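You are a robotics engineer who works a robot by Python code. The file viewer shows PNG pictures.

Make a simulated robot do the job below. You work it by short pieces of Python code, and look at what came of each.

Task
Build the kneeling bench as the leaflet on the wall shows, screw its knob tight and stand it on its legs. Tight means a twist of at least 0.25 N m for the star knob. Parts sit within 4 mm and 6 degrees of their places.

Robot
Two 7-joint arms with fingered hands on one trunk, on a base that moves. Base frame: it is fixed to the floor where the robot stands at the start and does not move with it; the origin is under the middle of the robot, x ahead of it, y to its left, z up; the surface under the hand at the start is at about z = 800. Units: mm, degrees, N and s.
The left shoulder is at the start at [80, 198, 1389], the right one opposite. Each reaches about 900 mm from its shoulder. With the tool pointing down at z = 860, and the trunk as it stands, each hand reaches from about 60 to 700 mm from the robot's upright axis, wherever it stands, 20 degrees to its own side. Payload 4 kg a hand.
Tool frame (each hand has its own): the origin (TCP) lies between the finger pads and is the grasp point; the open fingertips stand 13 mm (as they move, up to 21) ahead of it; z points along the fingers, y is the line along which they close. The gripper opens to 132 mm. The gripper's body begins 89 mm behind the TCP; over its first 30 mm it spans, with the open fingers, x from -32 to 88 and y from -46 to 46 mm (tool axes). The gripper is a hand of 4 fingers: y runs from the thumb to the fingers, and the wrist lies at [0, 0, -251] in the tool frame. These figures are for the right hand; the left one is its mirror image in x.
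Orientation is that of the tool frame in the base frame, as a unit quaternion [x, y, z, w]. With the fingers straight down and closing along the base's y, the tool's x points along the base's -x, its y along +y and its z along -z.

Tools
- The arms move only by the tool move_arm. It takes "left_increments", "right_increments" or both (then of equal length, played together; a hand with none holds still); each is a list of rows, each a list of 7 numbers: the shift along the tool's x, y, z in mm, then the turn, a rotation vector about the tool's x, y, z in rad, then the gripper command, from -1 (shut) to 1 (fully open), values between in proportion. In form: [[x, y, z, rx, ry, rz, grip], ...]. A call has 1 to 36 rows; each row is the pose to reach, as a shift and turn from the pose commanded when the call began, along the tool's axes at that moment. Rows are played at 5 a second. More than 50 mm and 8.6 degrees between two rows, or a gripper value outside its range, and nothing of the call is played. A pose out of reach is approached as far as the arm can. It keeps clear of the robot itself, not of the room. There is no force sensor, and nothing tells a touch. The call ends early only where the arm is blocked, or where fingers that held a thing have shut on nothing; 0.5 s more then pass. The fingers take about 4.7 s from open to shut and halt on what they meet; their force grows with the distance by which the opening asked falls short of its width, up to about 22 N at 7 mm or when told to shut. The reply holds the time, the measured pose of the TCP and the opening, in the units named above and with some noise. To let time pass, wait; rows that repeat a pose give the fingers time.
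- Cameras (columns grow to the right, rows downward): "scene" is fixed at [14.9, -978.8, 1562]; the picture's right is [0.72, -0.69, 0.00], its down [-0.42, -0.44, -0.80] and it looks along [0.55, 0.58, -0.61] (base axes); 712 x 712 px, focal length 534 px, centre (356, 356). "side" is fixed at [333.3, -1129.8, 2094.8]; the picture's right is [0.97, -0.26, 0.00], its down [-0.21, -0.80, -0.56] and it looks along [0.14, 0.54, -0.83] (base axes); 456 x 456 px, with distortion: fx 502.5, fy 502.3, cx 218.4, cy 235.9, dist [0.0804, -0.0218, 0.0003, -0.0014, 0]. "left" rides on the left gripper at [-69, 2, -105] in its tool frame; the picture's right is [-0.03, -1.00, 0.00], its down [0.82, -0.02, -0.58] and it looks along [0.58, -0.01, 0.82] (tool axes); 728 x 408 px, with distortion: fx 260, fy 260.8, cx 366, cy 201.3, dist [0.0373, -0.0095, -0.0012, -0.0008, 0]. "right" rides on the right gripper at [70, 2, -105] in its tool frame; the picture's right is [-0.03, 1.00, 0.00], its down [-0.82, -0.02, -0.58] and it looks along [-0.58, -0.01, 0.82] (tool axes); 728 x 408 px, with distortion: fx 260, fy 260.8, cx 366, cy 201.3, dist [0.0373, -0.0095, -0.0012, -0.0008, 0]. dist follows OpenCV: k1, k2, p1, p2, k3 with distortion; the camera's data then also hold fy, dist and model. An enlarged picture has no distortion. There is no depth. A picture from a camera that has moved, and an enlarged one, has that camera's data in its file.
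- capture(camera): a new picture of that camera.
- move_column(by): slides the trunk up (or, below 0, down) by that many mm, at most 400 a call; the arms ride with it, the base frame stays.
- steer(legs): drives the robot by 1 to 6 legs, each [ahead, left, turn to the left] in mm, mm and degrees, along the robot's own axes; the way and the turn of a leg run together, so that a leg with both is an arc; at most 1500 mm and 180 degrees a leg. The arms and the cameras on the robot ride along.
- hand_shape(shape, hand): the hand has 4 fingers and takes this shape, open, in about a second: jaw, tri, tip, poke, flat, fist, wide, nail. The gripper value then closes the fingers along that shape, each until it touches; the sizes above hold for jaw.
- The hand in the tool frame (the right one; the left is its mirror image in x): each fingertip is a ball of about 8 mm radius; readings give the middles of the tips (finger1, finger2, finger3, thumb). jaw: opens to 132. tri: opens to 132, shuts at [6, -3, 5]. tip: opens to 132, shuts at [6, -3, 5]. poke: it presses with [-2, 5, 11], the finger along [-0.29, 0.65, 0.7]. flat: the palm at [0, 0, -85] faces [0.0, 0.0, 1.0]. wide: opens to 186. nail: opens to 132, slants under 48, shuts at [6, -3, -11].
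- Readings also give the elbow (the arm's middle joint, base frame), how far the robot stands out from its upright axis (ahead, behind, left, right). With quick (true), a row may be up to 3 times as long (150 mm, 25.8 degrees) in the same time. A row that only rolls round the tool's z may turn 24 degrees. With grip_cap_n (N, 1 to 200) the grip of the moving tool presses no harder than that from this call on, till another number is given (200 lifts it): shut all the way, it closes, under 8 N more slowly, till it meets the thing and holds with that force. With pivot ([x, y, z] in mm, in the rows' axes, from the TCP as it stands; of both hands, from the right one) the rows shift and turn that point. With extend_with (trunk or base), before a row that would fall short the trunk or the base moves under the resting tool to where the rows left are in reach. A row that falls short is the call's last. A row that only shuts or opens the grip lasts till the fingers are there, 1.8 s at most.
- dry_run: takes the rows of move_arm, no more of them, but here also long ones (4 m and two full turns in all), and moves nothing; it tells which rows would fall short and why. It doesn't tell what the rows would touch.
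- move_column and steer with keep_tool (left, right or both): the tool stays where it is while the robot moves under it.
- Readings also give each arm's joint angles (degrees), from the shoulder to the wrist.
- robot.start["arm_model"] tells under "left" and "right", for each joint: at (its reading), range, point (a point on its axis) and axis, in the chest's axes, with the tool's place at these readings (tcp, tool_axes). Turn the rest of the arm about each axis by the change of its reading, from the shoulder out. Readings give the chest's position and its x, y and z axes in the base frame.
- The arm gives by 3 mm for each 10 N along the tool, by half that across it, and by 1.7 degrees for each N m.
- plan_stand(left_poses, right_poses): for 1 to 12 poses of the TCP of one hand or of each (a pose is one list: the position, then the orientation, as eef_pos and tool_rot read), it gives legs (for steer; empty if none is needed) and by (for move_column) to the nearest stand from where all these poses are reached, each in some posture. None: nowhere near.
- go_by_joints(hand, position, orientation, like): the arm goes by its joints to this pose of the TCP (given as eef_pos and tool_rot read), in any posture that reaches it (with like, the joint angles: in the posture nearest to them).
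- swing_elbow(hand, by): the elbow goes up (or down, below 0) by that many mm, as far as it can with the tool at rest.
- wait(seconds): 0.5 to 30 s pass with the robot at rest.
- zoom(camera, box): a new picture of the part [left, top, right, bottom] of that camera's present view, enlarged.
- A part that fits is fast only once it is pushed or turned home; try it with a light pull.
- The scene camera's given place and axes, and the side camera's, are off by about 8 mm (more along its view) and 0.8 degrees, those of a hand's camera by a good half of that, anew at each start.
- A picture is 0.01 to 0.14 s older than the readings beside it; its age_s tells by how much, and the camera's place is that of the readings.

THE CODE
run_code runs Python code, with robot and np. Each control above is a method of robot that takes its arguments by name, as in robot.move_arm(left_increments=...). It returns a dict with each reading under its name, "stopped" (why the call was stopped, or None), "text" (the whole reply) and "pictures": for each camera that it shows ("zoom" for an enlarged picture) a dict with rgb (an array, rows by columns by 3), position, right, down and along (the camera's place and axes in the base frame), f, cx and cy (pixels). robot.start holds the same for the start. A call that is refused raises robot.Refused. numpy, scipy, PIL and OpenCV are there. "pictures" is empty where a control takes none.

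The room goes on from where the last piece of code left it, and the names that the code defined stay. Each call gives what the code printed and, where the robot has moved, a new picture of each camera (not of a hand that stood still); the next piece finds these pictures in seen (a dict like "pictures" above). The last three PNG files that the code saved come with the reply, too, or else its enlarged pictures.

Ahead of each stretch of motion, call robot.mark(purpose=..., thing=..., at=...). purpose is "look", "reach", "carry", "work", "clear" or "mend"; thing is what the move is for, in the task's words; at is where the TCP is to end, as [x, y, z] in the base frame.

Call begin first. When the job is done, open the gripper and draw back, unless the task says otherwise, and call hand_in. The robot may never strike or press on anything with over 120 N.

Request:
begin()

```text
The code runs in /workdir/runs/start0.
clock: 0.0
left_eef_pos: [529.8, -24.0, 1008.4]
left_tool_rot: [0.0, 1.0, -0.001, -0.002]
left_gripper_width: 131.7
left_shape: jaw
left_fingertips: [[-18.3, 74.3, 5.3], [18.2, 74.0, 4.9], [18.5, -74.4, 4.8], [-17.5, -73.9, 4.8]]
left_joint angles: [-26.3, 21.1, 28.4, 68.2, 107.1, 162.5, -136.7]
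left_elbow: [269.5, 102.5, 1150.4]
right_eef_pos: [338.0, -408.0, 1040.6]
right_tool_rot: [0.001, 1.0, 0.0, 0.0]
right_gripper_width: 132.2
right_shape: jaw
right_fingertips: [[17.5, 74.0, 5.5], [-18.8, 73.7, 5.0], [-18.0, -74.2, 4.5], [18.7, -73.1, 4.6]]
right_joint angles: [39.2, -40.2, 91.1, 67.1, 106.4, 163.3, -22.8]
right_elbow: [111.8, -224.6, 1183.1]
trunk travel left (down, up): [-798.0, 42.0]
robot x, y, heading: [1.3, 0.5, -0.1]
stands out: [624.0, 275.0, 287.0, 491.0]
chest position: [3.5, -2.1, 1389.1]
chest axes: [[1.0, 0.0, -0.0019], [0.0, 1.0, 0.001], [0.0019, -0.001, 1.0]]
at 0 s; pictures: scene, right, left, side
```

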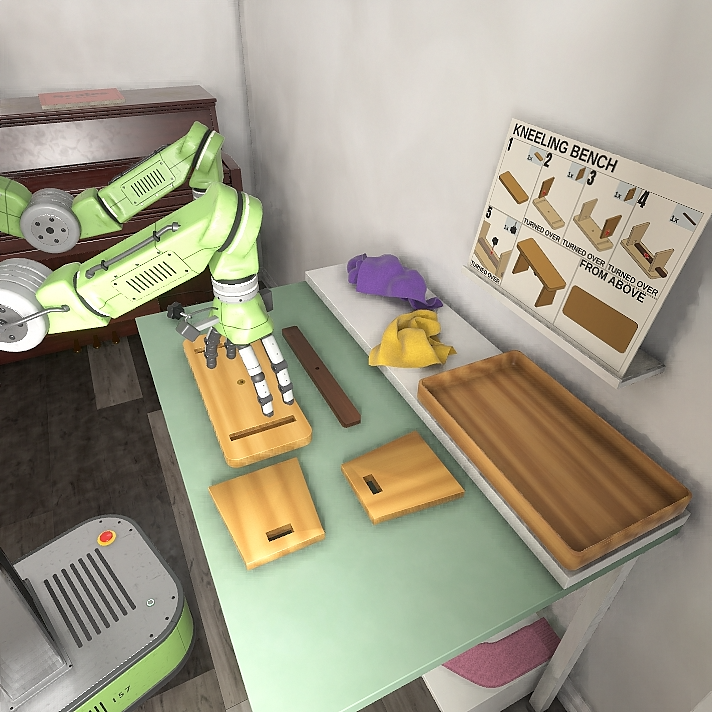

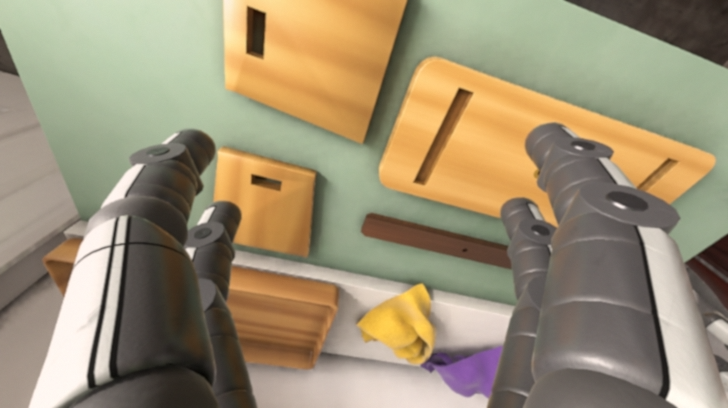

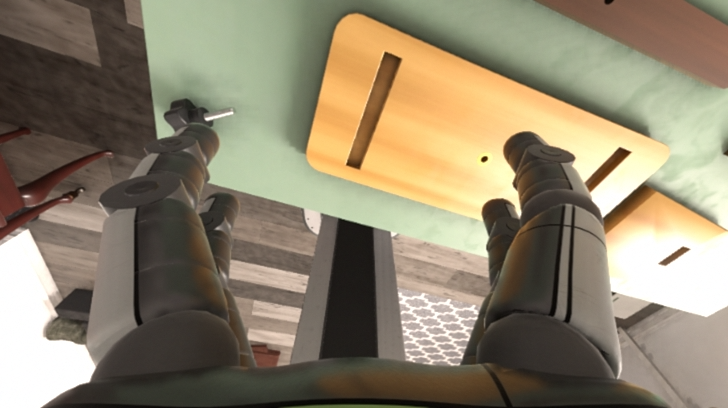

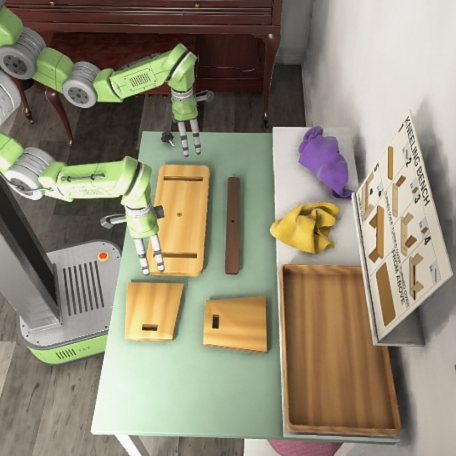

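```python
from PIL import Image
import os
print(os.getcwd())
def save(p,name,scale=1):
    im=Image.fromarray(p['rgb'])
    if scale!=1: im=im.resize((int(im.width*scale),int(im.height*scale)),Image.LANCZOS)
    im.save(name)
z=robot.zoom(camera='scene',box=[460,110,712,390]); p=z['pictures']['zoom']; print(p['rgb'].shape); save(p,'leaf.png')
z=robot.zoom(camera='scene',box=[485,130,605,250]); p=z['pictures']['zoom']; save(p,'leaf1.png')
z=robot.zoom(camera='scene',box=[570,165,700,295]); p=z['pictures']['zoom']; save(p,'leaf2.png')
print(robot.start.keys()); print(robot.start['arm_model'])
print({k:v for k,v in p.items() if k!='rgb'})
```

```text
/workdir/runs/start0
(712, 712, 3)
dict_keys(['stopped', 'text', 'clock', 'left_eef_pos', 'left_tool_rot', 'left_gripper_width', 'left_shape', 'left_fingertips', 'left_joint angles', 'left_elbow', 'right_eef_pos', 'right_tool_rot', 'right_gripper_width', 'right_shape', 'right_fingertips', 'right_joint angles', 'right_elbow', 'trunk travel left (down, up)', 'robot x, y, heading', 'stands out', 'chest position', 'chest axes', 'pictures', 'arm_model'])
{'left': {'at': [-26.25, 21.15, 28.38, 68.24, 107.08, 162.51, -136.66], 'range': [[-107.0, 107.0], [-66.0, 124.0], [-26.0, 95.0], [2.0, 147.0], [-164.0, 164.0], [-164.0, 164.0], [-172.0, 172.0]], 'point': [[77.2, 199.1, 100.1], [77.3, 199.0, 0.1], [132.0, 172.0, -156.4], [267.7, 105.1, -237.7], [360.2, 59.5, -223.9], [524.7, -21.6, -126.8], [524.9, -21.7, -196.8]], 'axis': [[-0.0019, 0.001, 1.0], [-0.4423, -0.8969, 0.0001], [-0.4423, -0.8969, 0.0001], [-0.4423, -0.8969, 0.0001], [-0.7927, 0.3909, -0.4678], [-0.6313, 0.5949, 0.4976], [-0.0029, 0.0013, 1.0]], 'slides': [False, False, False, False, False, False, False], 'tcp': [525.4, -22.0, -378.1], 'tool_axes': [[-1.0, 0.0, -0.0029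], [0.0, 1.0, -0.0013], [0.0029, -0.0013, -1.0]]}, 'right': {'at': [39.21, -40.22, 91.1, 67.09, 106.41, 163.29, -22.82], 'range': [[-107.0, 107.0], [-66.0, 124.0], [-26.0, 95.0], [2.0, 147.0], [-164.0, 164.0], [-164.0, 164.0], [-172.0, 172.0]], 'point': [[77.2, -196.0, 100.5], [77.3, -196.1, 0.5], [-6.4, -127.7, -128.0], [112.3, -224.5, -205.6], [192.2, -289.7, -191.4], [334.0, -405.4, -93.7], [334.2, -405.5, -163.7]], 'axis': [[0.0019, -0.001, -1.0], [-0.6322, -0.7748, -0.0004], [-0.6322, -0.7748, -0.0004], [-0.6322, -0.7748, -0.0004], [0.6834, -0.5578, 0.4709], [0.7998, -0.3365, -0.4971], [0.0033, -0.0012, -1.0]], 'slides': [False, False, False, False, False, False, False], 'tcp': [334.8, -405.7, -345.1], 'tool_axes': [[-1.0, 0.0002, -0.0033], [0.0002, 1.0, -0.0012], [0.0033, -0.0012, -1.0]]}}
{'position': array([  14.9, -978.8, 1562. ]), 'right': array([ 0.7242, -0.6896,  0.    ]), 'down': array([-0.4179, -0.4389, -0.7955]), 'along': array([ 0.5485,  0.5761, -0.606 ]), 'f': 2923.5, 'cx': -1172.1, 'cy': 1046.1, 'age_s': 0.099}
at 0 s; pictures: leaf.png, leaf1.png, leaf2.png
```

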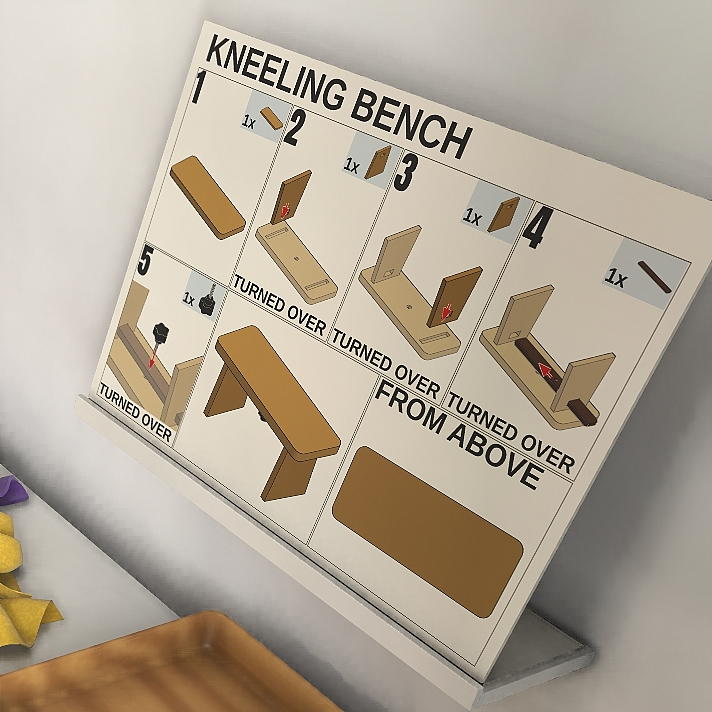

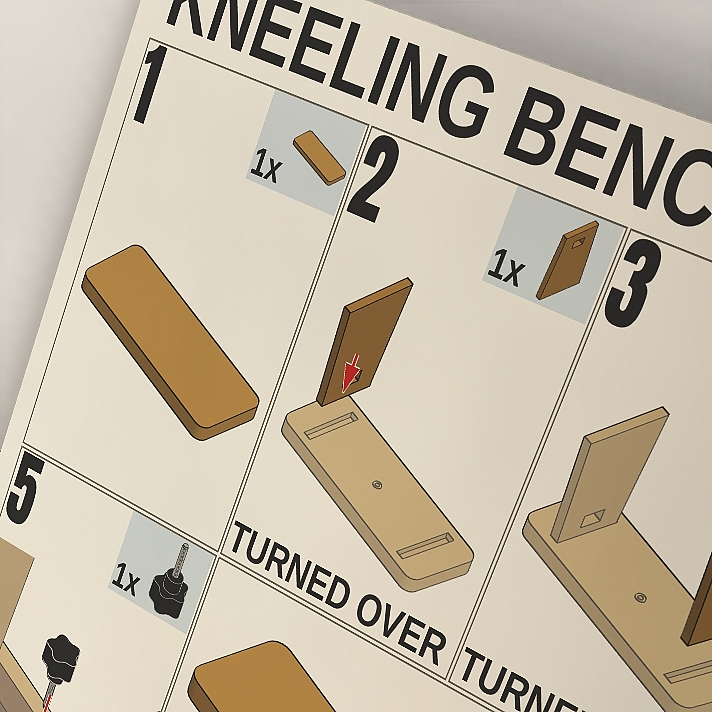

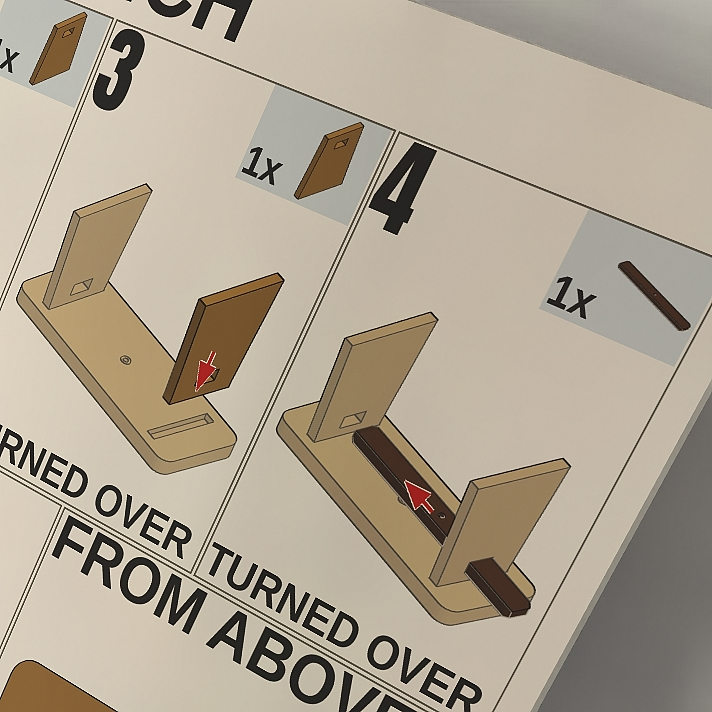

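```python
def Z(cam,box,name=None):
    p=robot.zoom(camera=cam,box=box)['pictures']['zoom']
    if name: save(p,name)
    return p
Z('scene',[465,195,585,315],'leaf3.png')
zs1=Z('scene',[195,420,345,570],'a.png')
zs2=Z('scene',[330,410,480,560],'b.png')
```

```text
at 0 s; pictures: leaf3.png, a.png, b.png
```

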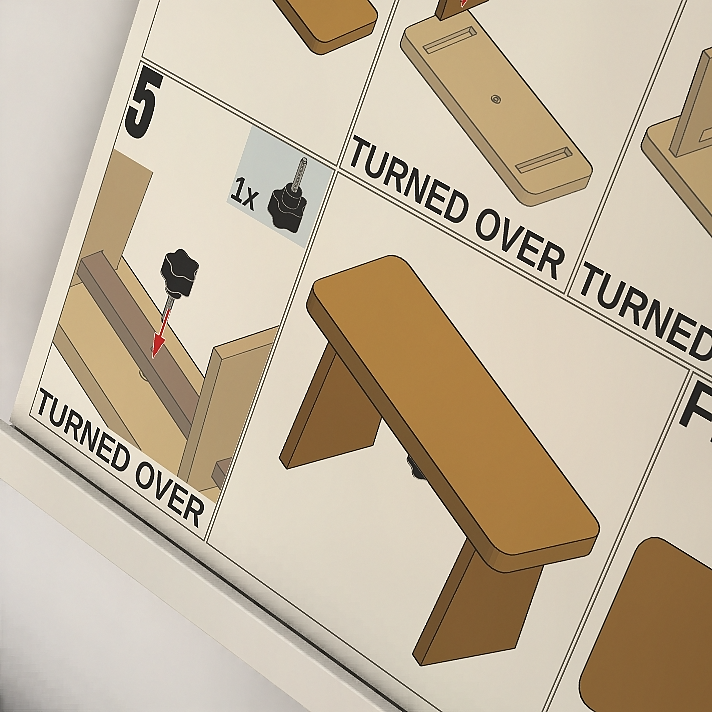

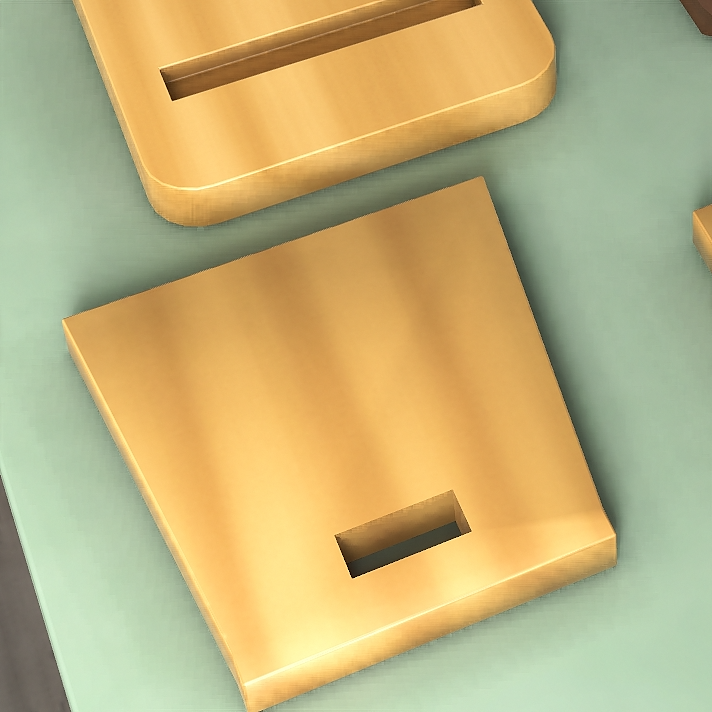

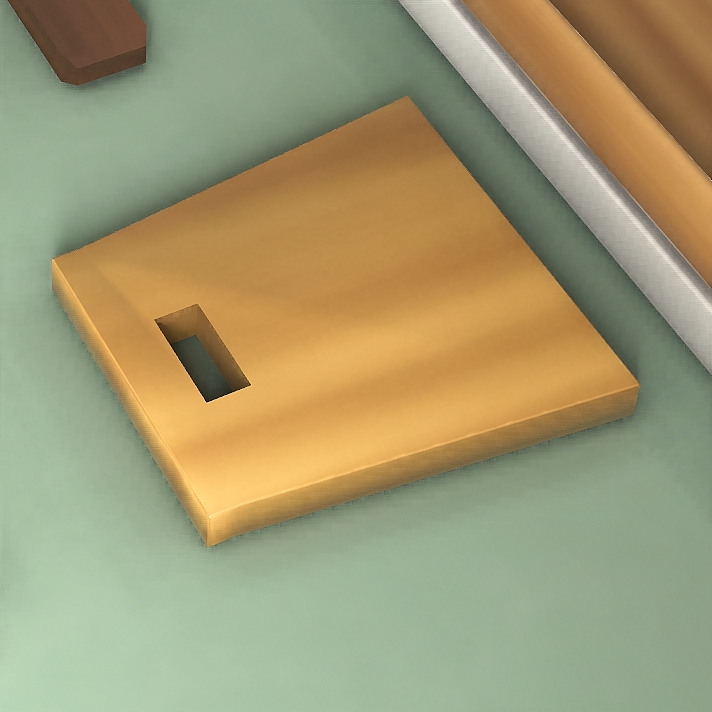

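```python
zd1=Z('side',[115,270,195,350],'a.png')
zd2=Z('side',[195,283,275,363],'b.png')
zd3=Z('side',[130,150,260,280],'c.png')
print({k:v for k,v in zd1.items() if k!='rgb'}, zd1['rgb'].shape)
for c,p in robot.start['pictures'].items(): print(c,{k:v for k,v in p.items() if k!='rgb'})
```

```text
{'position': array([  333.3, -1129.8,  2094.8]), 'right': array([ 0.9666, -0.2562,  0.    ]), 'down': array([-0.2121, -0.8005, -0.5606]), 'along': array([ 0.1436,  0.5419, -0.8281]), 'f': 2875.4, 'cx': 588.8, 'cy': -194.5, 'age_s': 0.086} (456, 456, 3)
scene {'position': array([  14.9, -978.8, 1562. ]), 'right': array([ 0.7242, -0.6896,  0.    ]), 'down': array([-0.4179, -0.4389, -0.7955]), 'along': array([ 0.5485,  0.5761, -0.606 ]), 'f': 533.8, 'cx': 356.0, 'cy': 356.0, 'age_s': 0.099}
right {'position': array([ 268.6, -405.6, 1146.1]), 'right': array([0.0271, 0.9997, 0.0014]), 'down': array([ 0.8165, -0.023 ,  0.5768]), 'along': array([ 0.5767, -0.0144, -0.8168]), 'f': 260.0, 'cx': 366.0, 'cy': 201.3, 'fy': 260.8, 'dist': array([ 0.0373, -0.0095, -0.0012, -0.0008,  0.    ]), 'model': 'radial', 'age_s': 0.119}
left {'position': array([ 598.4,  -22.4, 1114.4]), 'right': array([ 2.650e-02, -9.997e-01,  2.000e-04]), 'down': array([-0.8154, -0.0215,  0.5784]), 'along': array([-0.5783, -0.0155, -0.8157]), 'f': 260.0, 'cx': 366.0, 'cy': 201.3, 'fy': 260.8, 'dist': array([ 0.0373, -0.0095, -0.0012, -0.0008,  0.    ]), 'model': 'radial', 'age_s': 0.108}
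side {'position': array([  333.3, -1129.8,  2094.8]), 'right': array([ 0.9666, -0.2562,  0.    ]), 'down': array([-0.2121, -0.8005, -0.5606]), 'along': array([ 0.1436,  0.5419, -0.8281]), 'f': 502.5, 'cx': 218.4, 'cy': 235.9, 'fy': 502.3, 'dist': array([ 0.0804, -0.0218,  0.0003, -0.0014,  0.    ]), 'model': 'radial', 'age_s': 0.086}
at 0 s; pictures: a.png, b.png, c.png
```

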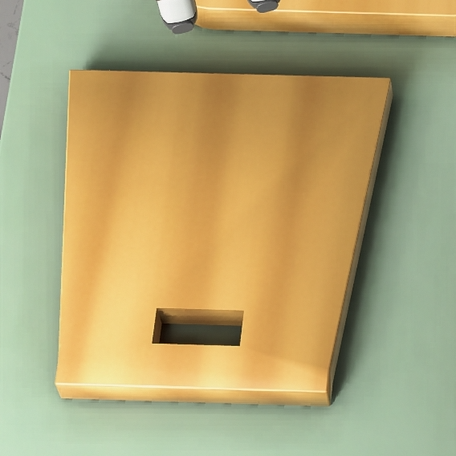

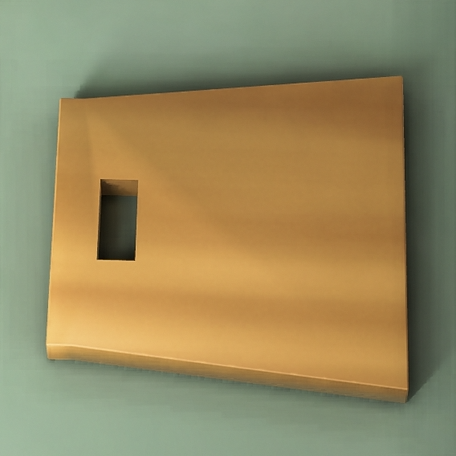

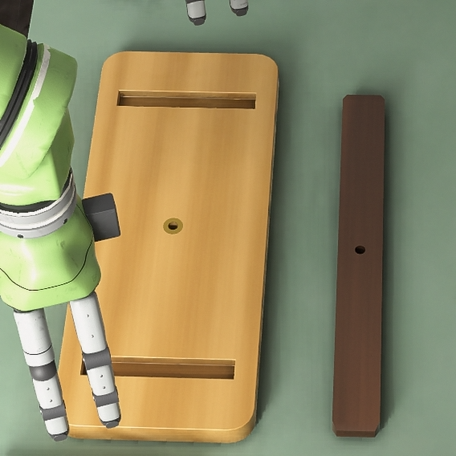

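```python
import cv2
from scipy.spatial.transform import Rotation as Rot
from scipy.optimize import least_squares
def ray(p,u,v):
    fx=p['f']; fy=p.get('fy',fx)
    if 'dist' in p:
        K=np.array([[fx,0,p['cx']],[0,fy,p['cy']],[0,0,1.]])
        xy=cv2.undistortPoints(np.array([[[u,v]]],float),K,np.array(p['dist'],float))[0,0]
    else: xy=[(u-p['cx'])/fx,(v-p['cy'])/fy]
    d=np.array(p['right'])*xy[0]+np.array(p['down'])*xy[1]+np.array(p['along'])
    return np.array(p['position'],float),d/np.linalg.norm(d)
def onz(p,u,v,z):
    o,d=ray(p,u,v); return o+d*(z-o[2])/d[2]
def proj(p,X):
    X=np.atleast_2d(np.array(X,float))-p['position']
    x=X@p['right']/(X@p['along']); y=X@p['down']/(X@p['along'])
    if 'dist' in p:
        k1,k2,p1,p2,k3=p['dist']; r2=x*x+y*y; g=1+k1*r2+k2*r2**2+k3*r2**3
        x,y=x*g+2*p1*x*y+p2*(r2+2*x*x), y*g+p1*(r2+2*y*y)+2*p2*x*y
    return np.c_[p['f']*x+p['cx'],p.get('fy',p['f'])*y+p['cy']]
def tri(*obs):
    A=np.zeros((3,3));b=np.zeros(3);rs=[]
    for p,u,v in obs:
        o,d=ray(p,u,v);M=np.eye(3)-np.outer(d,d);A+=M;b+=M@o;rs.append((o,M))
    X=np.linalg.solve(A,b)
    return X,[round(float(np.linalg.norm(M@(X-o))),1) for o,M in rs]
np.set_printoptions(precision=2,suppress=True,linewidth=160)
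print(tri((zs1,63,320),(zd1,70,70)))
print(tri((zs1,483,177),(zd1,390,78)))
print(tri((zs1,615,533),(zd1,329,391)))
print(tri((zs1,245,684),(zd1,56,383)))
print(tri((zs2,52,259),(zd2,60,98)))
print(tri((zs2,408,96),(zd2,402,76)))
print(tri((zs2,639,383),(zd2,408,389)))
print(tri((zs2,210,514),(zd2,47,344)))
zr1=Z('right',[200,0,440,160],'a.png')
zr2=Z('right',[360,40,728,270],'b.png')
zl1=Z('left',[140,60,280,160],'c.png')
print({k:v for k,v in zr1.items() if k!='rgb'}, zr1['rgb'].shape)
```

```text
(array([ 253.65, -357.92,  792.58]), [10.1, 10.1])
(array([ 414.95, -403.15,  785.39]), [7.4, 7.4])
(array([ 349.86, -558.  ,  772.52]), [7.2, 7.2])
(array([ 220.44, -519.91,  776.26]), [8.9, 8.9])
(array([ 465.84, -471.19,  781.36]), [6.3, 6.3])
(array([ 639.62, -504.95,  778.6 ]), [4.0, 4.0])
(array([ 592.68, -664.05,  771.96]), [3.3, 3.3])
(array([ 428.89, -596.15,  775.42]), [5.6, 5.6])
{'position': array([ 268.6, -405.6, 1146.1]), 'right': array([0.03, 1.  , 0.  ]), 'down': array([ 0.82, -0.02,  0.58]), 'along': array([ 0.58, -0.01, -0.82]), 'f': 681.6, 'cx': 481.5, 'cy': 514.7, 'age_s': 0.119} (409, 728, 3)
at 0 s; pictures: a.png, b.png, c.png
```

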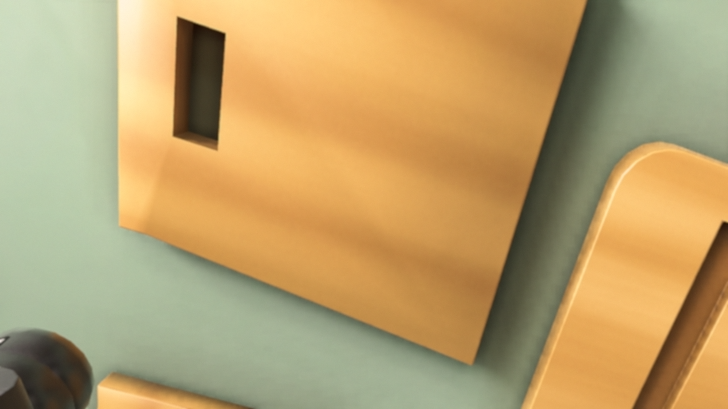

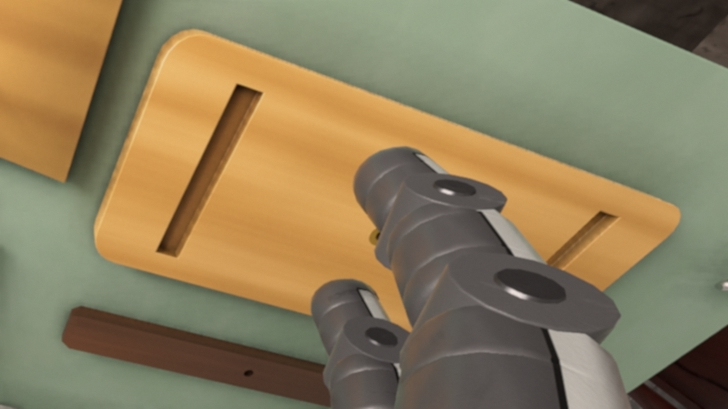

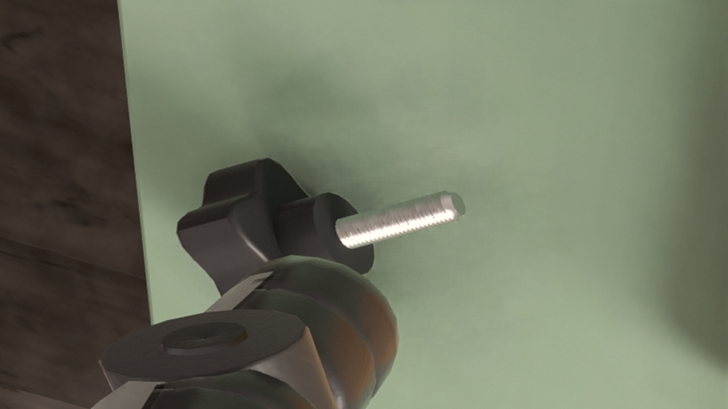

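```python
zs3=Z('scene',[170,290,320,440],'a.png')
zs4=Z('scene',[265,315,385,435],'b.png')
zs5=Z('scene',[215,370,320,475],'c.png')
```

```text
at 0 s; pictures: a.png, b.png, c.png
```

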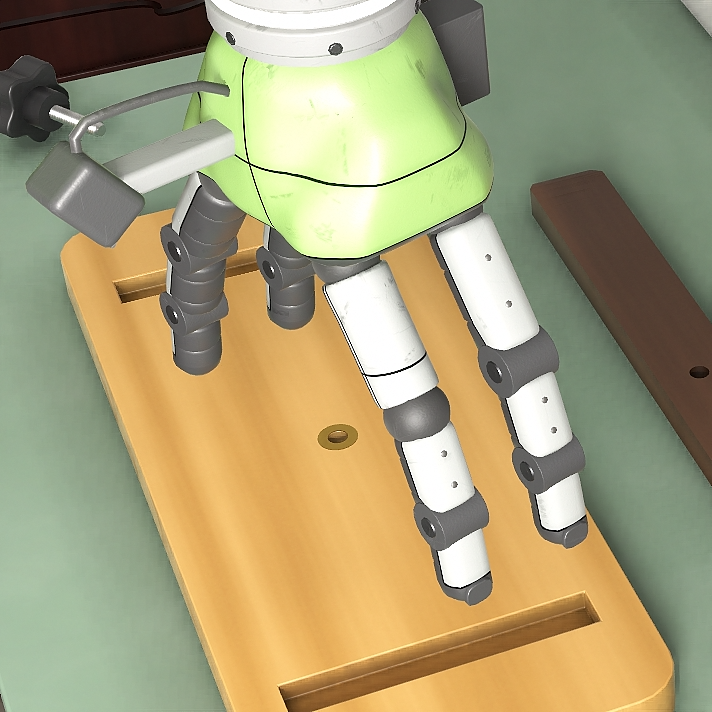

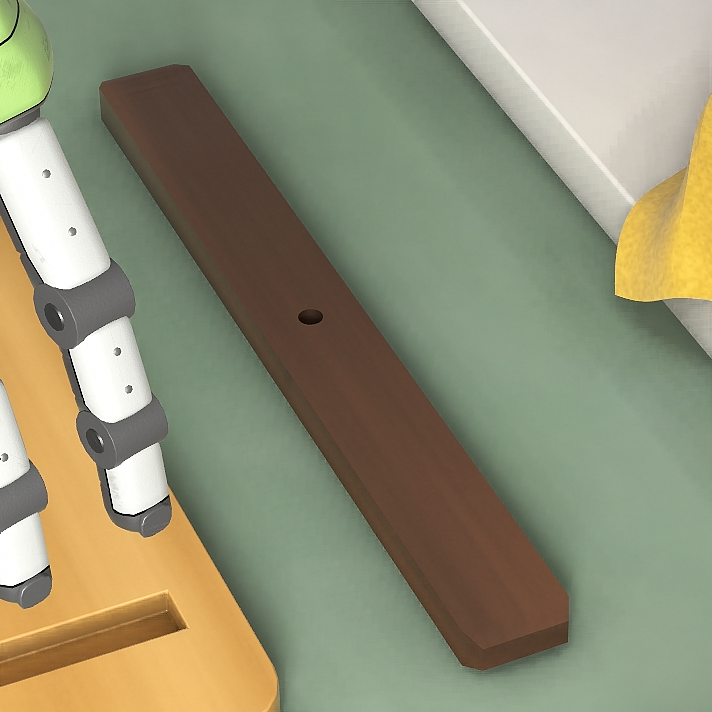

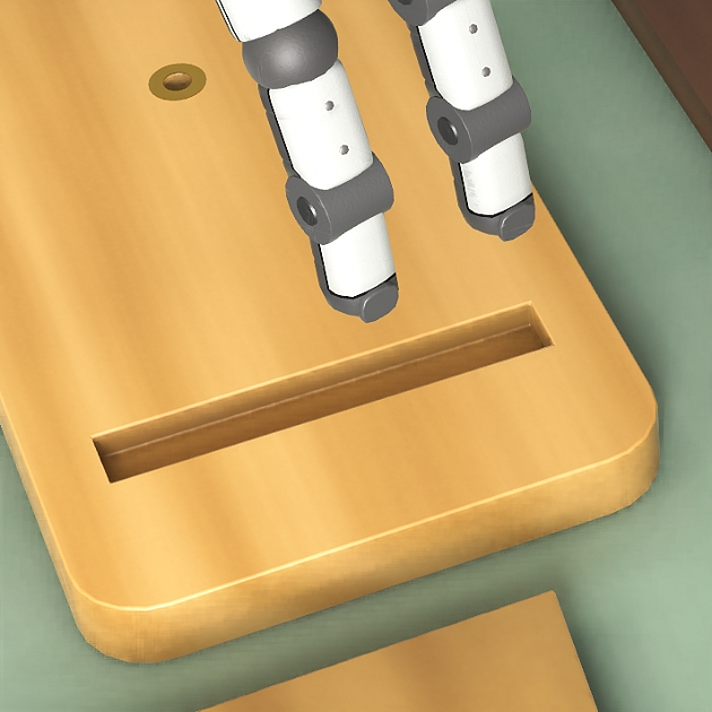

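```python
zd4=Z('side',[145,115,221,191],'a.png')
zd5=Z('side',[132,205,212,285],'b.png')
zd6=Z('side',[185,168,295,278],'c.png')
```

```text
at 0 s; pictures: a.png, b.png, c.png
```

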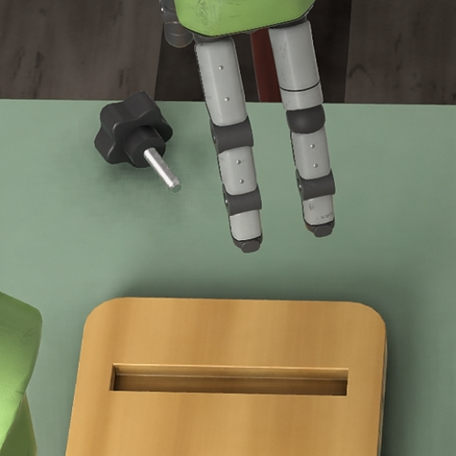

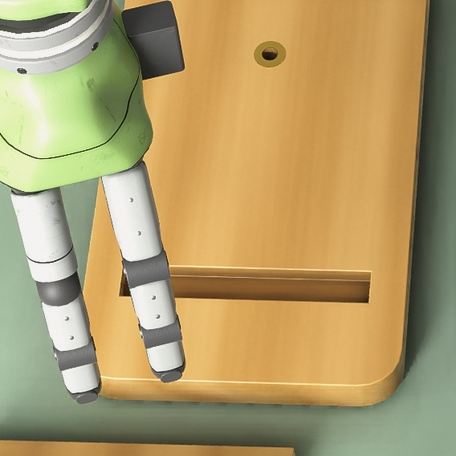

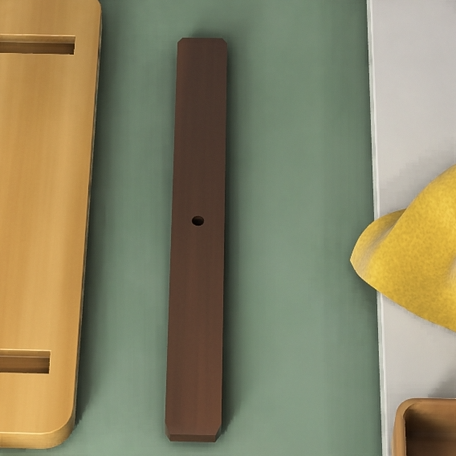

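```python
zl2=Z('left',[280,0,520,200],'a.png')
zl3=Z('left',[520,100,728,320],'b.png')
zr3=Z('right',[190,130,400,270],'c.png')
```

```text
at 0 s; pictures: a.png, b.png, c.png
```

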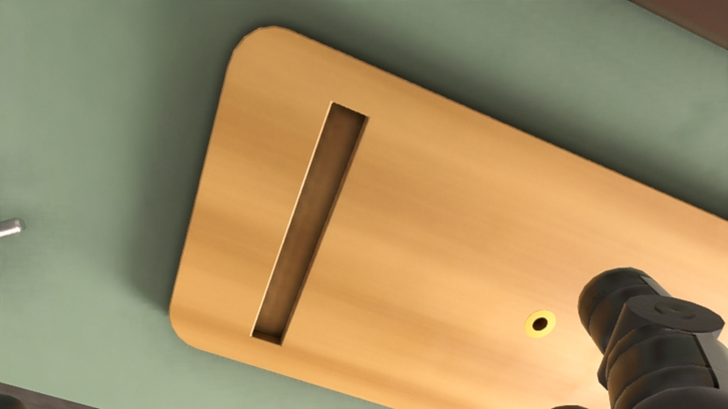

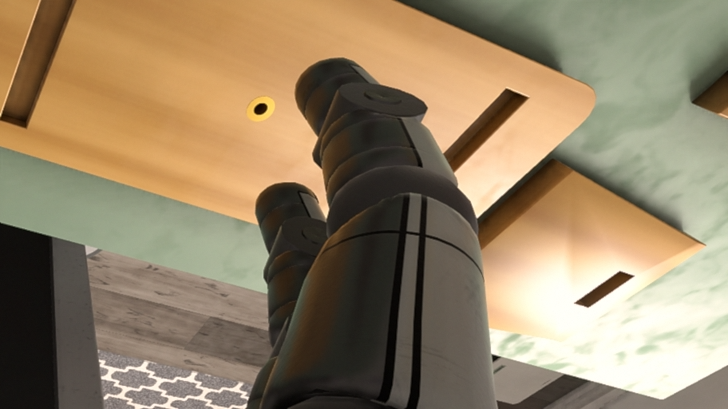

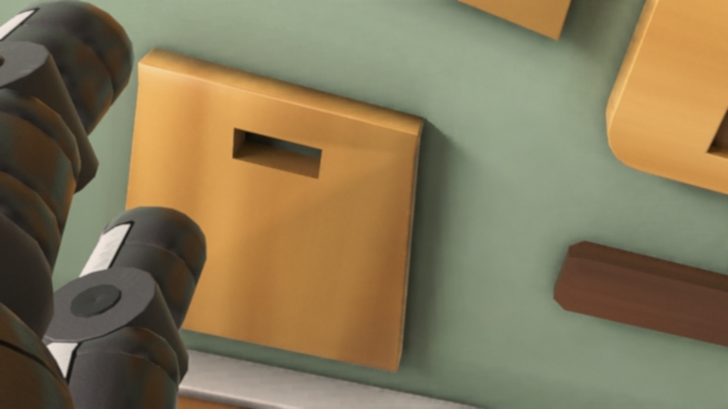

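```python
S0=robot.start
def tipsW(r,h):
    R=Rot.from_quat(r[h+'_tool_rot']).as_matrix()
    return np.array(r[h+'_eef_pos'])+np.array(r[h+'_fingertips'])@R.T
OBS=[]
def ob(cam,p,**kw):
    for k,v in kw.items(): OBS.append((cam,p,k,v))
ob('scene',zs1,A1=(63,320),A2=(483,177),A3=(615,533),A4=(245,684),Aw1=(334,535),Aw2=(453,490),Aw3=(471,531),Aw4=(352,578),S1d=(160,69),S1a=(172,101))
ob('scene',zs2,B1=(52,259),B2=(408,96),B3=(639,383),B4=(210,514),Bw1=(154,319),Bw2=(198,304),Bw3=(251,385),Bw4=(206,402))
ob('scene',zs5,S1d=(92,437),S1a=(109,483),S1b=(553,345),S1c=(531,301),H=(177.5,81.5))
ob('scene',zs3,S2d=(113,281),S2a=(121,304),H=(337.5,437),R=(699,372),K=(98,129))
ob('scene',zs4,R=(310.5,317))
ob('side',zd1,A1=(70,70),A2=(390,78),A3=(329,391),A4=(56,383),Aw1=(156,308),Aw2=(243,310),Aw3=(240,346),Aw4=(152,344))
ob('side',zd2,B1=(60,98),B2=(402,76),B3=(408,389),B4=(47,344),Bw1=(100,179),Bw2=(138,180),Bw3=(135,260),Bw4=(97,259.5))
ob('side',zd4,S2d=(112,364),S2a=(109,390),S2b=(347,395.5),S2c=(348,369),K=(176,186))
ob('side',zd5,S1a=(119.5,296),S1b=(369,302.5),S1c=(371,271),H=(269.5,54))
ob('side',zd6,R=(198,220.5))
ob('left',zl2,S2c=(332,101),S2b=(369.5,117),S2a=(281.5,345.5),S2d=(250.5,336),H=(540,324),K=(19,226))
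ob('left',zl3,H=(261,109),S1c=(506,87),S1b=(529.5,97),A3=(706,245),A2=(574,170),Aw2=(620,271),Aw3=(634.5,276),Aw4=(588,308),Aw1=(574,303))
ob('left',zl1,K=(458,204))
ob('right',zr1,A3=(119,225),A2=(473,365),Aw4=(177,16),Aw1=(226,33),Aw2=(218,150),Aw3=(173,135))
ob('right',zr2,S1a=(237,84),S1d=(263,92.5),S1c=(177,257),S1b=(155.5,252),S2a=(601,211),S2d=(620,216.5),R=(248.5,373))
ob('right',zr3,B4=(139,63),B1=(419,136),B2=(396,371),Bw4=(234,127),Bw1=(322,149),Bw2=(319,179),Bw3=(232,158),A2=(558,40))
KN={}
tr=tipsW(S0,'right'); tl=tipsW(S0,'left')
for i in range(4): KN['rt%d'%i]=tr[i]; KN['lt%d'%i]=tl[i]
print(tr,tl)
ob('scene',zs3,rt0=(198,352),rt1=(291,307),rt3=(464,579),rt2=(561,523))
ob('side',zd5,rt3=(83,384),rt2=(167,362))
ob('side',zd4,lt2=(246,236),lt3=(319,221))
CAMS=['scene','side','left','right']
COR={c:np.zeros(6) for c in CAMS}
def corr(cam,p,c=None):
    if c is None: c=COR[cam]
    M=np.c_[p['right'],p['down'],p['along']]
    U,_,Vt=np.linalg.svd(M); M=U@Vt
    q=dict(p); M2=M@Rot.from_rotvec(c[3:]).as_matrix()
    q['position']=np.array(p['position'])+M@c[:3]; q['right'],q['down'],q['along']=M2.T
    return q
def bundle(groups,verbose=True):
    names=sorted({o[2] for o in OBS if o[2] not in KN})
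    X0={n:tri(*[(o[1],*o[3]) for o in OBS if o[2]==n])[0] for n in names}
    def unpack(x):
        C={c:x[6*i:6*i+6]*[1,1,1,.001,.001,.001] for i,c in enumerate(CAMS)}
        P={n:x[24+3*i:27+3*i] for i,n in enumerate(names)}; P.update(KN)
        return C,P
    def res(x):
        C,P=unpack(x); r=[]; cache={}
        for cam,p,n,uv in OBS:
            if id(p) not in cache: cache[id(p)]=corr(cam,p,C[cam])
            e=proj(cache[id(p)],P[n])[0]-uv
            r+=list(e/(5 if n in KN else 1.0))
        for c in CAMS:
            s=1 if c in('scene','side') else .55
            r+=list(C[c][:3]/(np.array([5,5,8])*s))+list(C[c][3:]/(np.radians(.5)*s))
        for g in groups:
            z=np.array([P[n][2] for n in names if g(n)]); r+=list((z-z.mean())/.2)
        return np.array(r)
    s=least_squares(res,np.r_[np.zeros(24),np.concatenate([X0[n] for n in names])])
    C,P=unpack(s.x); cov=np.linalg.inv(s.jac.T@s.jac)
    if verbose:
        for c in CAMS: print(c,C[c][:3],np.degrees(C[c][3:]))
        for i,n in enumerate(names): print(n,P[n],np.sqrt(np.diag(cov))[24+3*i:27+3*i])
        r=res(s.x)
        for i,o in enumerate(OBS):
            if np.abs(r[2*i:2*i+2]).max()>1.3 or o[2] in KN: print(o[0],o[2],r[2*i:2*i+2])
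    return C,P
C,P=bundle([lambda n:n[0] in 'SH',lambda n:n[0] in 'AB'])
```

```text
[[ 320.65 -333.97 1035.1 ]
 [ 356.95 -334.34 1035.6 ]
 [ 355.85 -482.24 1036.1 ]
 [ 319.15 -481.06 1036.  ]] [[ 548.08   50.29 1002.88]
 [ 511.58   49.99 1003.42]
 [ 511.28  -98.41 1003.82]
 [ 547.28  -97.91 1003.68]]
scene [-10.26  -4.51   6.51] [ 0.21  1.03 -0.57]
side [-0.22  0.46 -2.91] [ 0.34 -0.1   1.21]
left [-1.21  2.18 -3.33] [ 0.24 -0.09 -0.03]
right [-1.36  1.52  8.94] [-0.28  0.02 -0.61]
A1 [ 256.88 -365.86  817.26] [1.01 1.44 1.69]
A2 [ 412.57 -415.87  817.19] [0.94 1.34 1.68]
A3 [ 344.03 -571.7   817.2 ] [1.04 1.46 1.69]
A4 [ 220.98 -532.16  817.26] [1.13 1.46 1.7 ]
Aw1 [ 274.46 -507.27  817.33] [1.03 1.39 1.69]
Aw2 [ 314.63 -520.38  817.3 ] [1.   1.4  1.69]
Aw3 [ 308.91 -537.67  817.28] [1.02 1.42 1.69]
Aw4 [ 268.87 -524.77  817.3 ] [1.05 1.41 1.69]
B1 [ 460.16 -484.77  817.25] [1.04 1.41 1.69]
B2 [ 626.81 -520.76  817.23] [1.43 1.58 1.7 ]
B3 [ 576.69 -676.16  817.26] [1.48 1.76 1.7 ]
B4 [ 420.79 -607.92  817.29] [1.11 1.54 1.69]
Bw1 [ 467.46 -533.02  817.33] [1.09 1.45 1.69]
Bw2 [ 485.03 -538.72  817.24] [1.12 1.47 1.69]
Bw3 [ 471.99 -578.94  817.29] [1.14 1.52 1.69]
Bw4 [ 454.51 -573.23  817.28] [1.11 1.5  1.69]
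H [ 457.98 -171.73  821.51] [1.04 1.56 1.64]
K [509.26 122.36 823.88] [1.47 2.42 1.89]
R [ 613.79 -240.67  815.43] [1.55 1.89 2.13]
S1a [ 345.27 -303.92  821.37] [0.9  1.36 1.64]
S1b [ 470.23 -344.92  821.34] [0.98 1.36 1.64]
S1c [ 476.69 -326.24  821.34] [0.99 1.37 1.64]
S1d [ 351.52 -285.79  821.42] [0.92 1.39 1.65]
S2a [439.12 -17.15 821.41] [1.21 1.93 1.65]
S2b [564.67 -58.25 821.39] [1.33 1.88 1.65]
S2c [570.66 -39.67 821.37] [1.37 1.93 1.65]
S2d [445.2    1.32 821.4 ] [1.24 1.98 1.65]
scene A2 [-0.5  -1.35]
scene K [1.33 0.26]
side A3 [-2.2  -0.12]
left K [ 2.45 -1.46]
left K [-1.64  1.06]
right B1 [-0.65 -1.45]
scene rt0 [0.49 0.5 ]
scene rt1 [0.41 0.51]
scene rt3 [-0.62 -0.74]
scene rt2 [-0.29 -0.29]
side rt3 [-0.22 -0.59]
side rt2 [-0.16  0.12]
side lt2 [0.47 0.02]
side lt3 [-0.06 -0.11]
at 0 s; pictures: none, as the robot has not moved
```

```python
COR.update(C)
def cz(cam,p,u,v,z): return onz(corr(cam,p),u,v,z)
def vert(cam,p,u,v,X):
    o,d=ray(corr(cam,p),u,v); t=((X[:2]-o[:2])@d[:2])/(d[:2]@d[:2]); return o+t*d
print('leg bottom',vert('scene',zs1,616,566,P['A3']),vert('scene',zs2,209,547,P['B4']),vert('scene',zs2,635,414,P['B3']))
eu=(P['S2a']+P['S2b']+P['S2c']+P['S2d']-P['S1a']-P['S1b']-P['S1c']-P['S1d']); eu[2]=0; print('slot pitch',np.linalg.norm(eu)/4); eu/=np.linalg.norm(eu)
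ev=np.array([eu[1],-eu[0],0]); SC=np.mean([P[k] for k in P if k[0]=='S'],0)
print('seat',SC,np.degrees(np.arctan2(ev[1],ev[0])))
def L(X): X=np.array(X)-SC; return np.array([X@ev,X@eu,X[2]])
for k in sorted(P):
    if k[0] in 'SH': print(k,L(P[k]))
print('seat edges',[L(cz('scene',zs5,*uv,821.4)) for uv in [(380,536),(20,478),(600,295)]],[L(cz('left',zl2,*uv,821.4)) for uv in [(199,180),(500,121),(300,383)]])
print('slot bottom',vert('scene',zs5,531,325,P['S1c']))
print('rail',[L(cz('scene',zs4,*uv,815.4)) for uv in [(99,91),(103,81),(176,64),(189,66),(569,597),(568,622),(483,649),(461,642),(310.5,317)]])
print(vert('scene',zs4,482,671,cz('scene',zs4,483,649,815.4)))
for n,(a,b,c,d) in {'A':('A4','A3','A2','A1'),'B':('B1','B4','B3','B2')}.items():
    o=(P[a]+P[b])/2; w=P[b]-P[a]+P[c]-P[d]; w/=np.linalg.norm(w); h=np.array([-w[1],w[0],0])
    print(n,o,np.degrees(np.arctan2(h[1],h[0])))
    for k in sorted(P):
        if k[0]==n: print('  ',k,np.array([(P[k]-o)@w,(P[k]-o)@h]))
sc=S0['pictures']['scene']; sd=S0['pictures']['side']
print('table',[cz('side',sd,*uv,799.4) for uv in [(142,131),(91,433),(272,132),(283,437),(398,443)]])
print('tableL',[L(cz('side',sd,*uv,799.4)) for uv in [(142,131),(91,433),(272,132),(283,437),(398,443)]])
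zs6=Z('scene',[140,275,220,355],'a.png')
zd7=Z('side',[150,120,190,160],'b.png')
zs7=Z('scene',[225,490,335,580],'c.png')
```

```text
leg bottom [ 343.91 -571.61  798.43] [ 421.12 -608.3   798.98] [ 577.07 -676.89  799.83]
slot pitch 301.79190727602736
seat [ 457.92 -171.83  821.38] -18.14501913890171
H [0.02 0.11 0.13]
S1a [ -65.91 -160.61   -0.01]
S1b [  65.6  -160.65   -0.04]
S1c [  65.93 -140.88   -0.04]
S1d [ -65.62 -141.44    0.04]
S2a [-66.03 141.13   0.03]
S2b [ 66.07 141.18   0.01]
S2c [ 65.97 160.7   -0.01]
S2d [-66.01 160.58   0.02]
seat edges [array([  -4.37, -211.2 ,    0.02]), array([ -87.97, -148.34,    0.02]), array([  85.5 , -146.94,    0.02])] [array([ 10.22, 211.94,   0.02]), array([85.61, 80.91,  0.02]), array([-87.93, 120.99,   0.02])]
slot bottom [ 476.41 -326.03  811.83]
rail [array([147.91, 158.92,  -5.98]), array([151.92, 165.22,  -5.98]), array([184.08, 164.63,  -5.98]), array([188.51, 160.97,  -5.98]), array([ 190.45, -195.2 ,   -5.98]), array([ 184.73, -205.98,   -5.98]), array([ 153.22, -205.64,   -5.98]), array([ 147.95, -199.54,   -5.98]), array([169.56, -17.  ,  -5.98])]
[ 539.3  -414.78  805.14]
A [ 282.5  -551.93  817.23] 72.18759078993548
   A1 [-81.32 169.32]
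   A2 [ 82.21 169.32]
   A3 [64.62 -0.  ]
   A4 [-64.62   0.  ]
   Aw1 [-21.32  40.06]
   Aw2 [20.94 39.87]
   Aw3 [20.78 21.66]
   Aw4 [-21.29  21.69]
B [ 440.47 -546.34  817.27] -17.8105750507058
   B1 [-64.64  -0.09]
   B2 [-81.35 169.58]
   B3 [ 81.93 169.4 ]
   B4 [64.64  0.09]
   Bw1 [-20.94  21.62]
   Bw2 [-20.88  40.09]
   Bw3 [21.4  39.98]
   Bw4 [21.3  21.59]
table [array([417.13, 252.99, 799.4 ]), array([ 100.71, -745.47,  799.4 ]), array([868.85, 114.03, 799.4 ]), array([ 547.66, -884.87,  799.4 ]), array([ 807.33, -969.87,  799.4 ])]
tableL [array([-171.06,  390.99,  -21.98]), array([-160.8 , -656.36,  -21.98]), array([301.48, 399.61, -21.98]), array([ 307.33, -649.64,  -21.98]), array([ 580.56, -649.55,  -21.98])]
at 0 s; pictures: a.png, b.png, c.png
```

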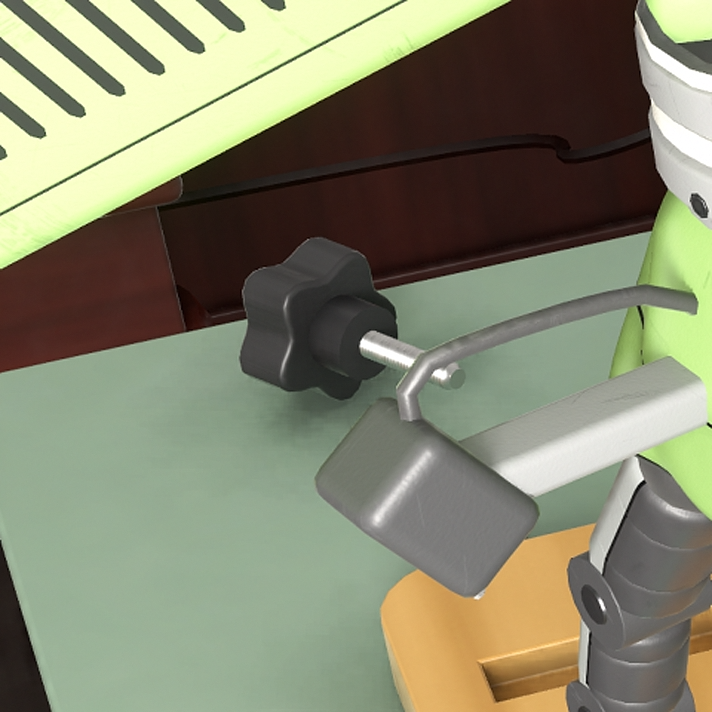

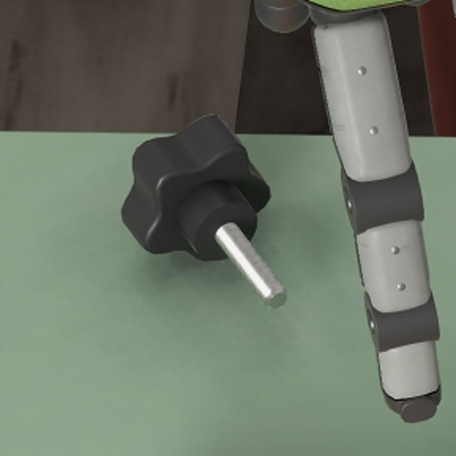

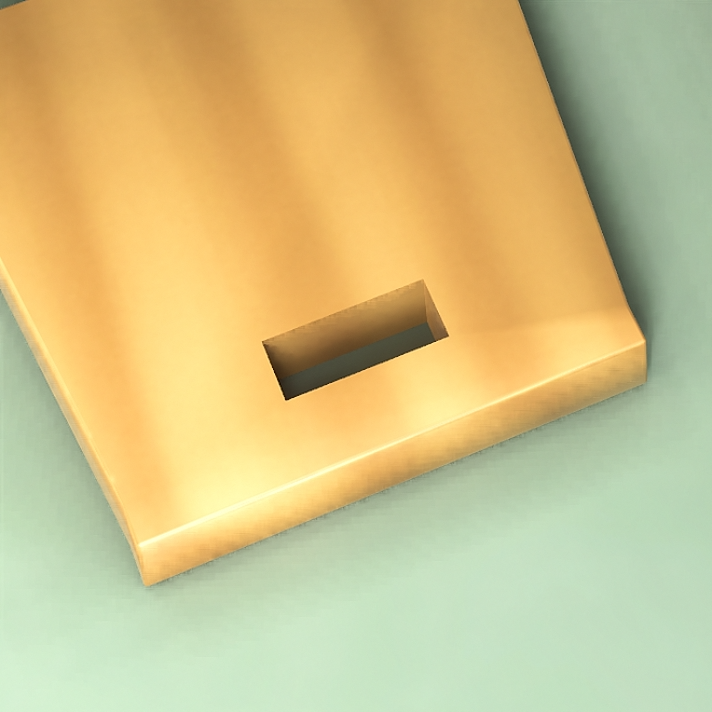

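```python
from scipy.spatial.transform import Slerp, RotationSpline
from scipy.interpolate import CubicSpline, PchipInterpolator
ZT=799.4
RT=np.c_[ev,eu,[0,0,1.]]; OT=np.array([SC[0],SC[1],0])
def W(x,y,z): return OT+RT@np.array([x,y,z],float)
def Tb(X): return (np.array(X,float)-OT)@RT
def H4(R,p):
    T=np.eye(4);T[:3,:3]=R;T[:3,3]=p;return T
TT=H4(RT,OT); inv=np.linalg.inv
def pose(p,z,x):
    "tool pose from table-frame position, tool z and tool x"
    z=np.array(z,float);z/=np.linalg.norm(z);x=np.array(x,float);x-=z*(x@z);x/=np.linalg.norm(x)
    return TT@H4(np.c_[x,np.cross(z,x),z],p)
def meas(r,h): return H4(Rot.from_quat(r[h+'_tool_rot']).as_matrix(),r[h+'_eef_pos'])
def rel(T0,T,g):
    D=inv(T0)@T; return [float(v) for v in list(D[:3,3])+list(Rot.from_matrix(D[:3,:3]).as_rotvec())+[g]]
def shT(T,d):
    T=T.copy();T[:3,3]+=RT@np.array(d,float);return T
def p7(T): return [float(v) for v in list(T[:3,3])+list(Rot.from_matrix(T[:3,:3]).as_quat())]
CMD={h:meas(S0,h) for h in('left','right')}
AM=S0['arm_model']
def fk(h,q,r=S0):
    m=AM[h];T=H4(np.array(r['chest axes']).T,r['chest position']);pts=[]
    for i in range(7):
        a=np.array(m['axis'][i]);a/=np.linalg.norm(a);p=np.array(m['point'][i])
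        pts.append(T[:3,:3]@p+T[:3,3])
        R=Rot.from_rotvec(a*np.radians(q[i]-m['at'][i])).as_matrix();T=T@H4(R,p-R@p)
    return T@H4(np.array(m['tool_axes']).T,m['tcp']),np.array(pts)
print(fk('right',S0['right_joint angles']))
for k in ['A1','A2','A3','A4','B1','B2','B3','B4','K']: print(k,Tb(P[k]))
print(Tb(S0['right_eef_pos']),Tb(S0['left_eef_pos']))
gA=pose([-48.3,-416+85,812],[0,0,-1],[0,1,0])
gB=pose([100+85,-361,812],[0,0,-1],[1,0,0])
i2=pose([0,151,896],[0,1,0],[0,0,1]); i1=pose([0,-151,896],[0,1,0],[0,0,1])
def dry(h,Ts):
    r=robot.dry_run(**{h+'_increments':[rel(CMD[h],T,1) for T in Ts]}); return r
r=dry('right',[shT(gA,[0,0,100]),gA,shT(gA,[0,0,100]),shT(i2,[0,0,50]),i2]); print(r)
r=dry('right',[shT(gA,[0,0,100]),shT(gB,[0,0,100]),gB,shT(gB,[0,0,100]),shT(i1,[0,0,50]),i1]); print(r['text'])
```

```text
(array([[  -1.  ,    0.  ,    0.  ,  337.78],
       [   0.  ,    1.  ,   -0.  , -407.5 ],
       [  -0.  ,   -0.  ,   -1.  , 1043.12],
       [   0.  ,    0.  ,    0.  ,    1.  ]]), array([[  80.89, -198.2 , 1489.26],
       [  80.8 , -198.2 , 1389.26],
       [  -3.12, -129.71, 1260.95],
       [ 115.47, -226.43, 1183.08],
       [ 195.4 , -291.63, 1197.11],
       [ 337.37, -407.37, 1294.53],
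       [ 337.46, -407.42, 1224.53]]))
A1 [-130.62 -246.99  817.26]
A2 [  32.91 -246.04  817.19]
A3 [  16.3  -415.46  817.2 ]
A4 [-112.94 -416.21  817.26]
B1 [  99.58 -296.68  817.25]
B2 [ 269.16 -278.99  817.23]
B3 [ 269.93 -442.27  817.26]
B4 [ 100.52 -425.97  817.29]
K [-42.83 295.55 823.88]
[ -40.41 -261.78 1040.6 ] [  22.27  162.86 1008.4 ]
{'stopped': None, 'text': 'right hand would fall short: row 4, 5 (row 4: joint 5 at its end (1 is at the shoulder); short by 219.0 mm and 46.0 degrees; another posture of the arm reaches the last pose; with extend_with the robot looks for a place from which the rows are in reach)\nright fingertips at the last pose, as now bent (base frame): [[576.0, -45.0, 916.0], [576.0, -45.0, 880.0], [435.0, 1.0, 880.0], [435.0, 1.0, 916.0]]', 'right hand would fall short': 'row 4, 5 (row 4: joint 5 at its end (1 is at the shoulder); short by 219.0 mm and 46.0 degrees; another posture of the arm reaches the last pose; with extend_with the robot looks for a place from which the rows are in reach)', 'right fingertips at the last pose, as now bent (base frame)': [[576.0, -45.0, 916.0], [576.0, -45.0, 880.0], [435.0, 1.0, 880.0], [435.0, 1.0, 916.0]], 'pictures': {}}
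right hand would fall short: row 3, 5, 6 (row 3: the arm is stretched; short by 27.0 mm and 0.0 degrees; the last pose is in reach with the trunk moved by -400.0 mm; with extend_with the robot looks for a place from which the rows are in reach)
right fingertips at the last pose, as now bent (base frame): [[482.0, -332.0, 916.0], [482.0, -332.0, 880.0], [342.0, -286.0, 880.0], [342.0, -286.0, 916.0]]
at 0 s; pictures: scene, side
```

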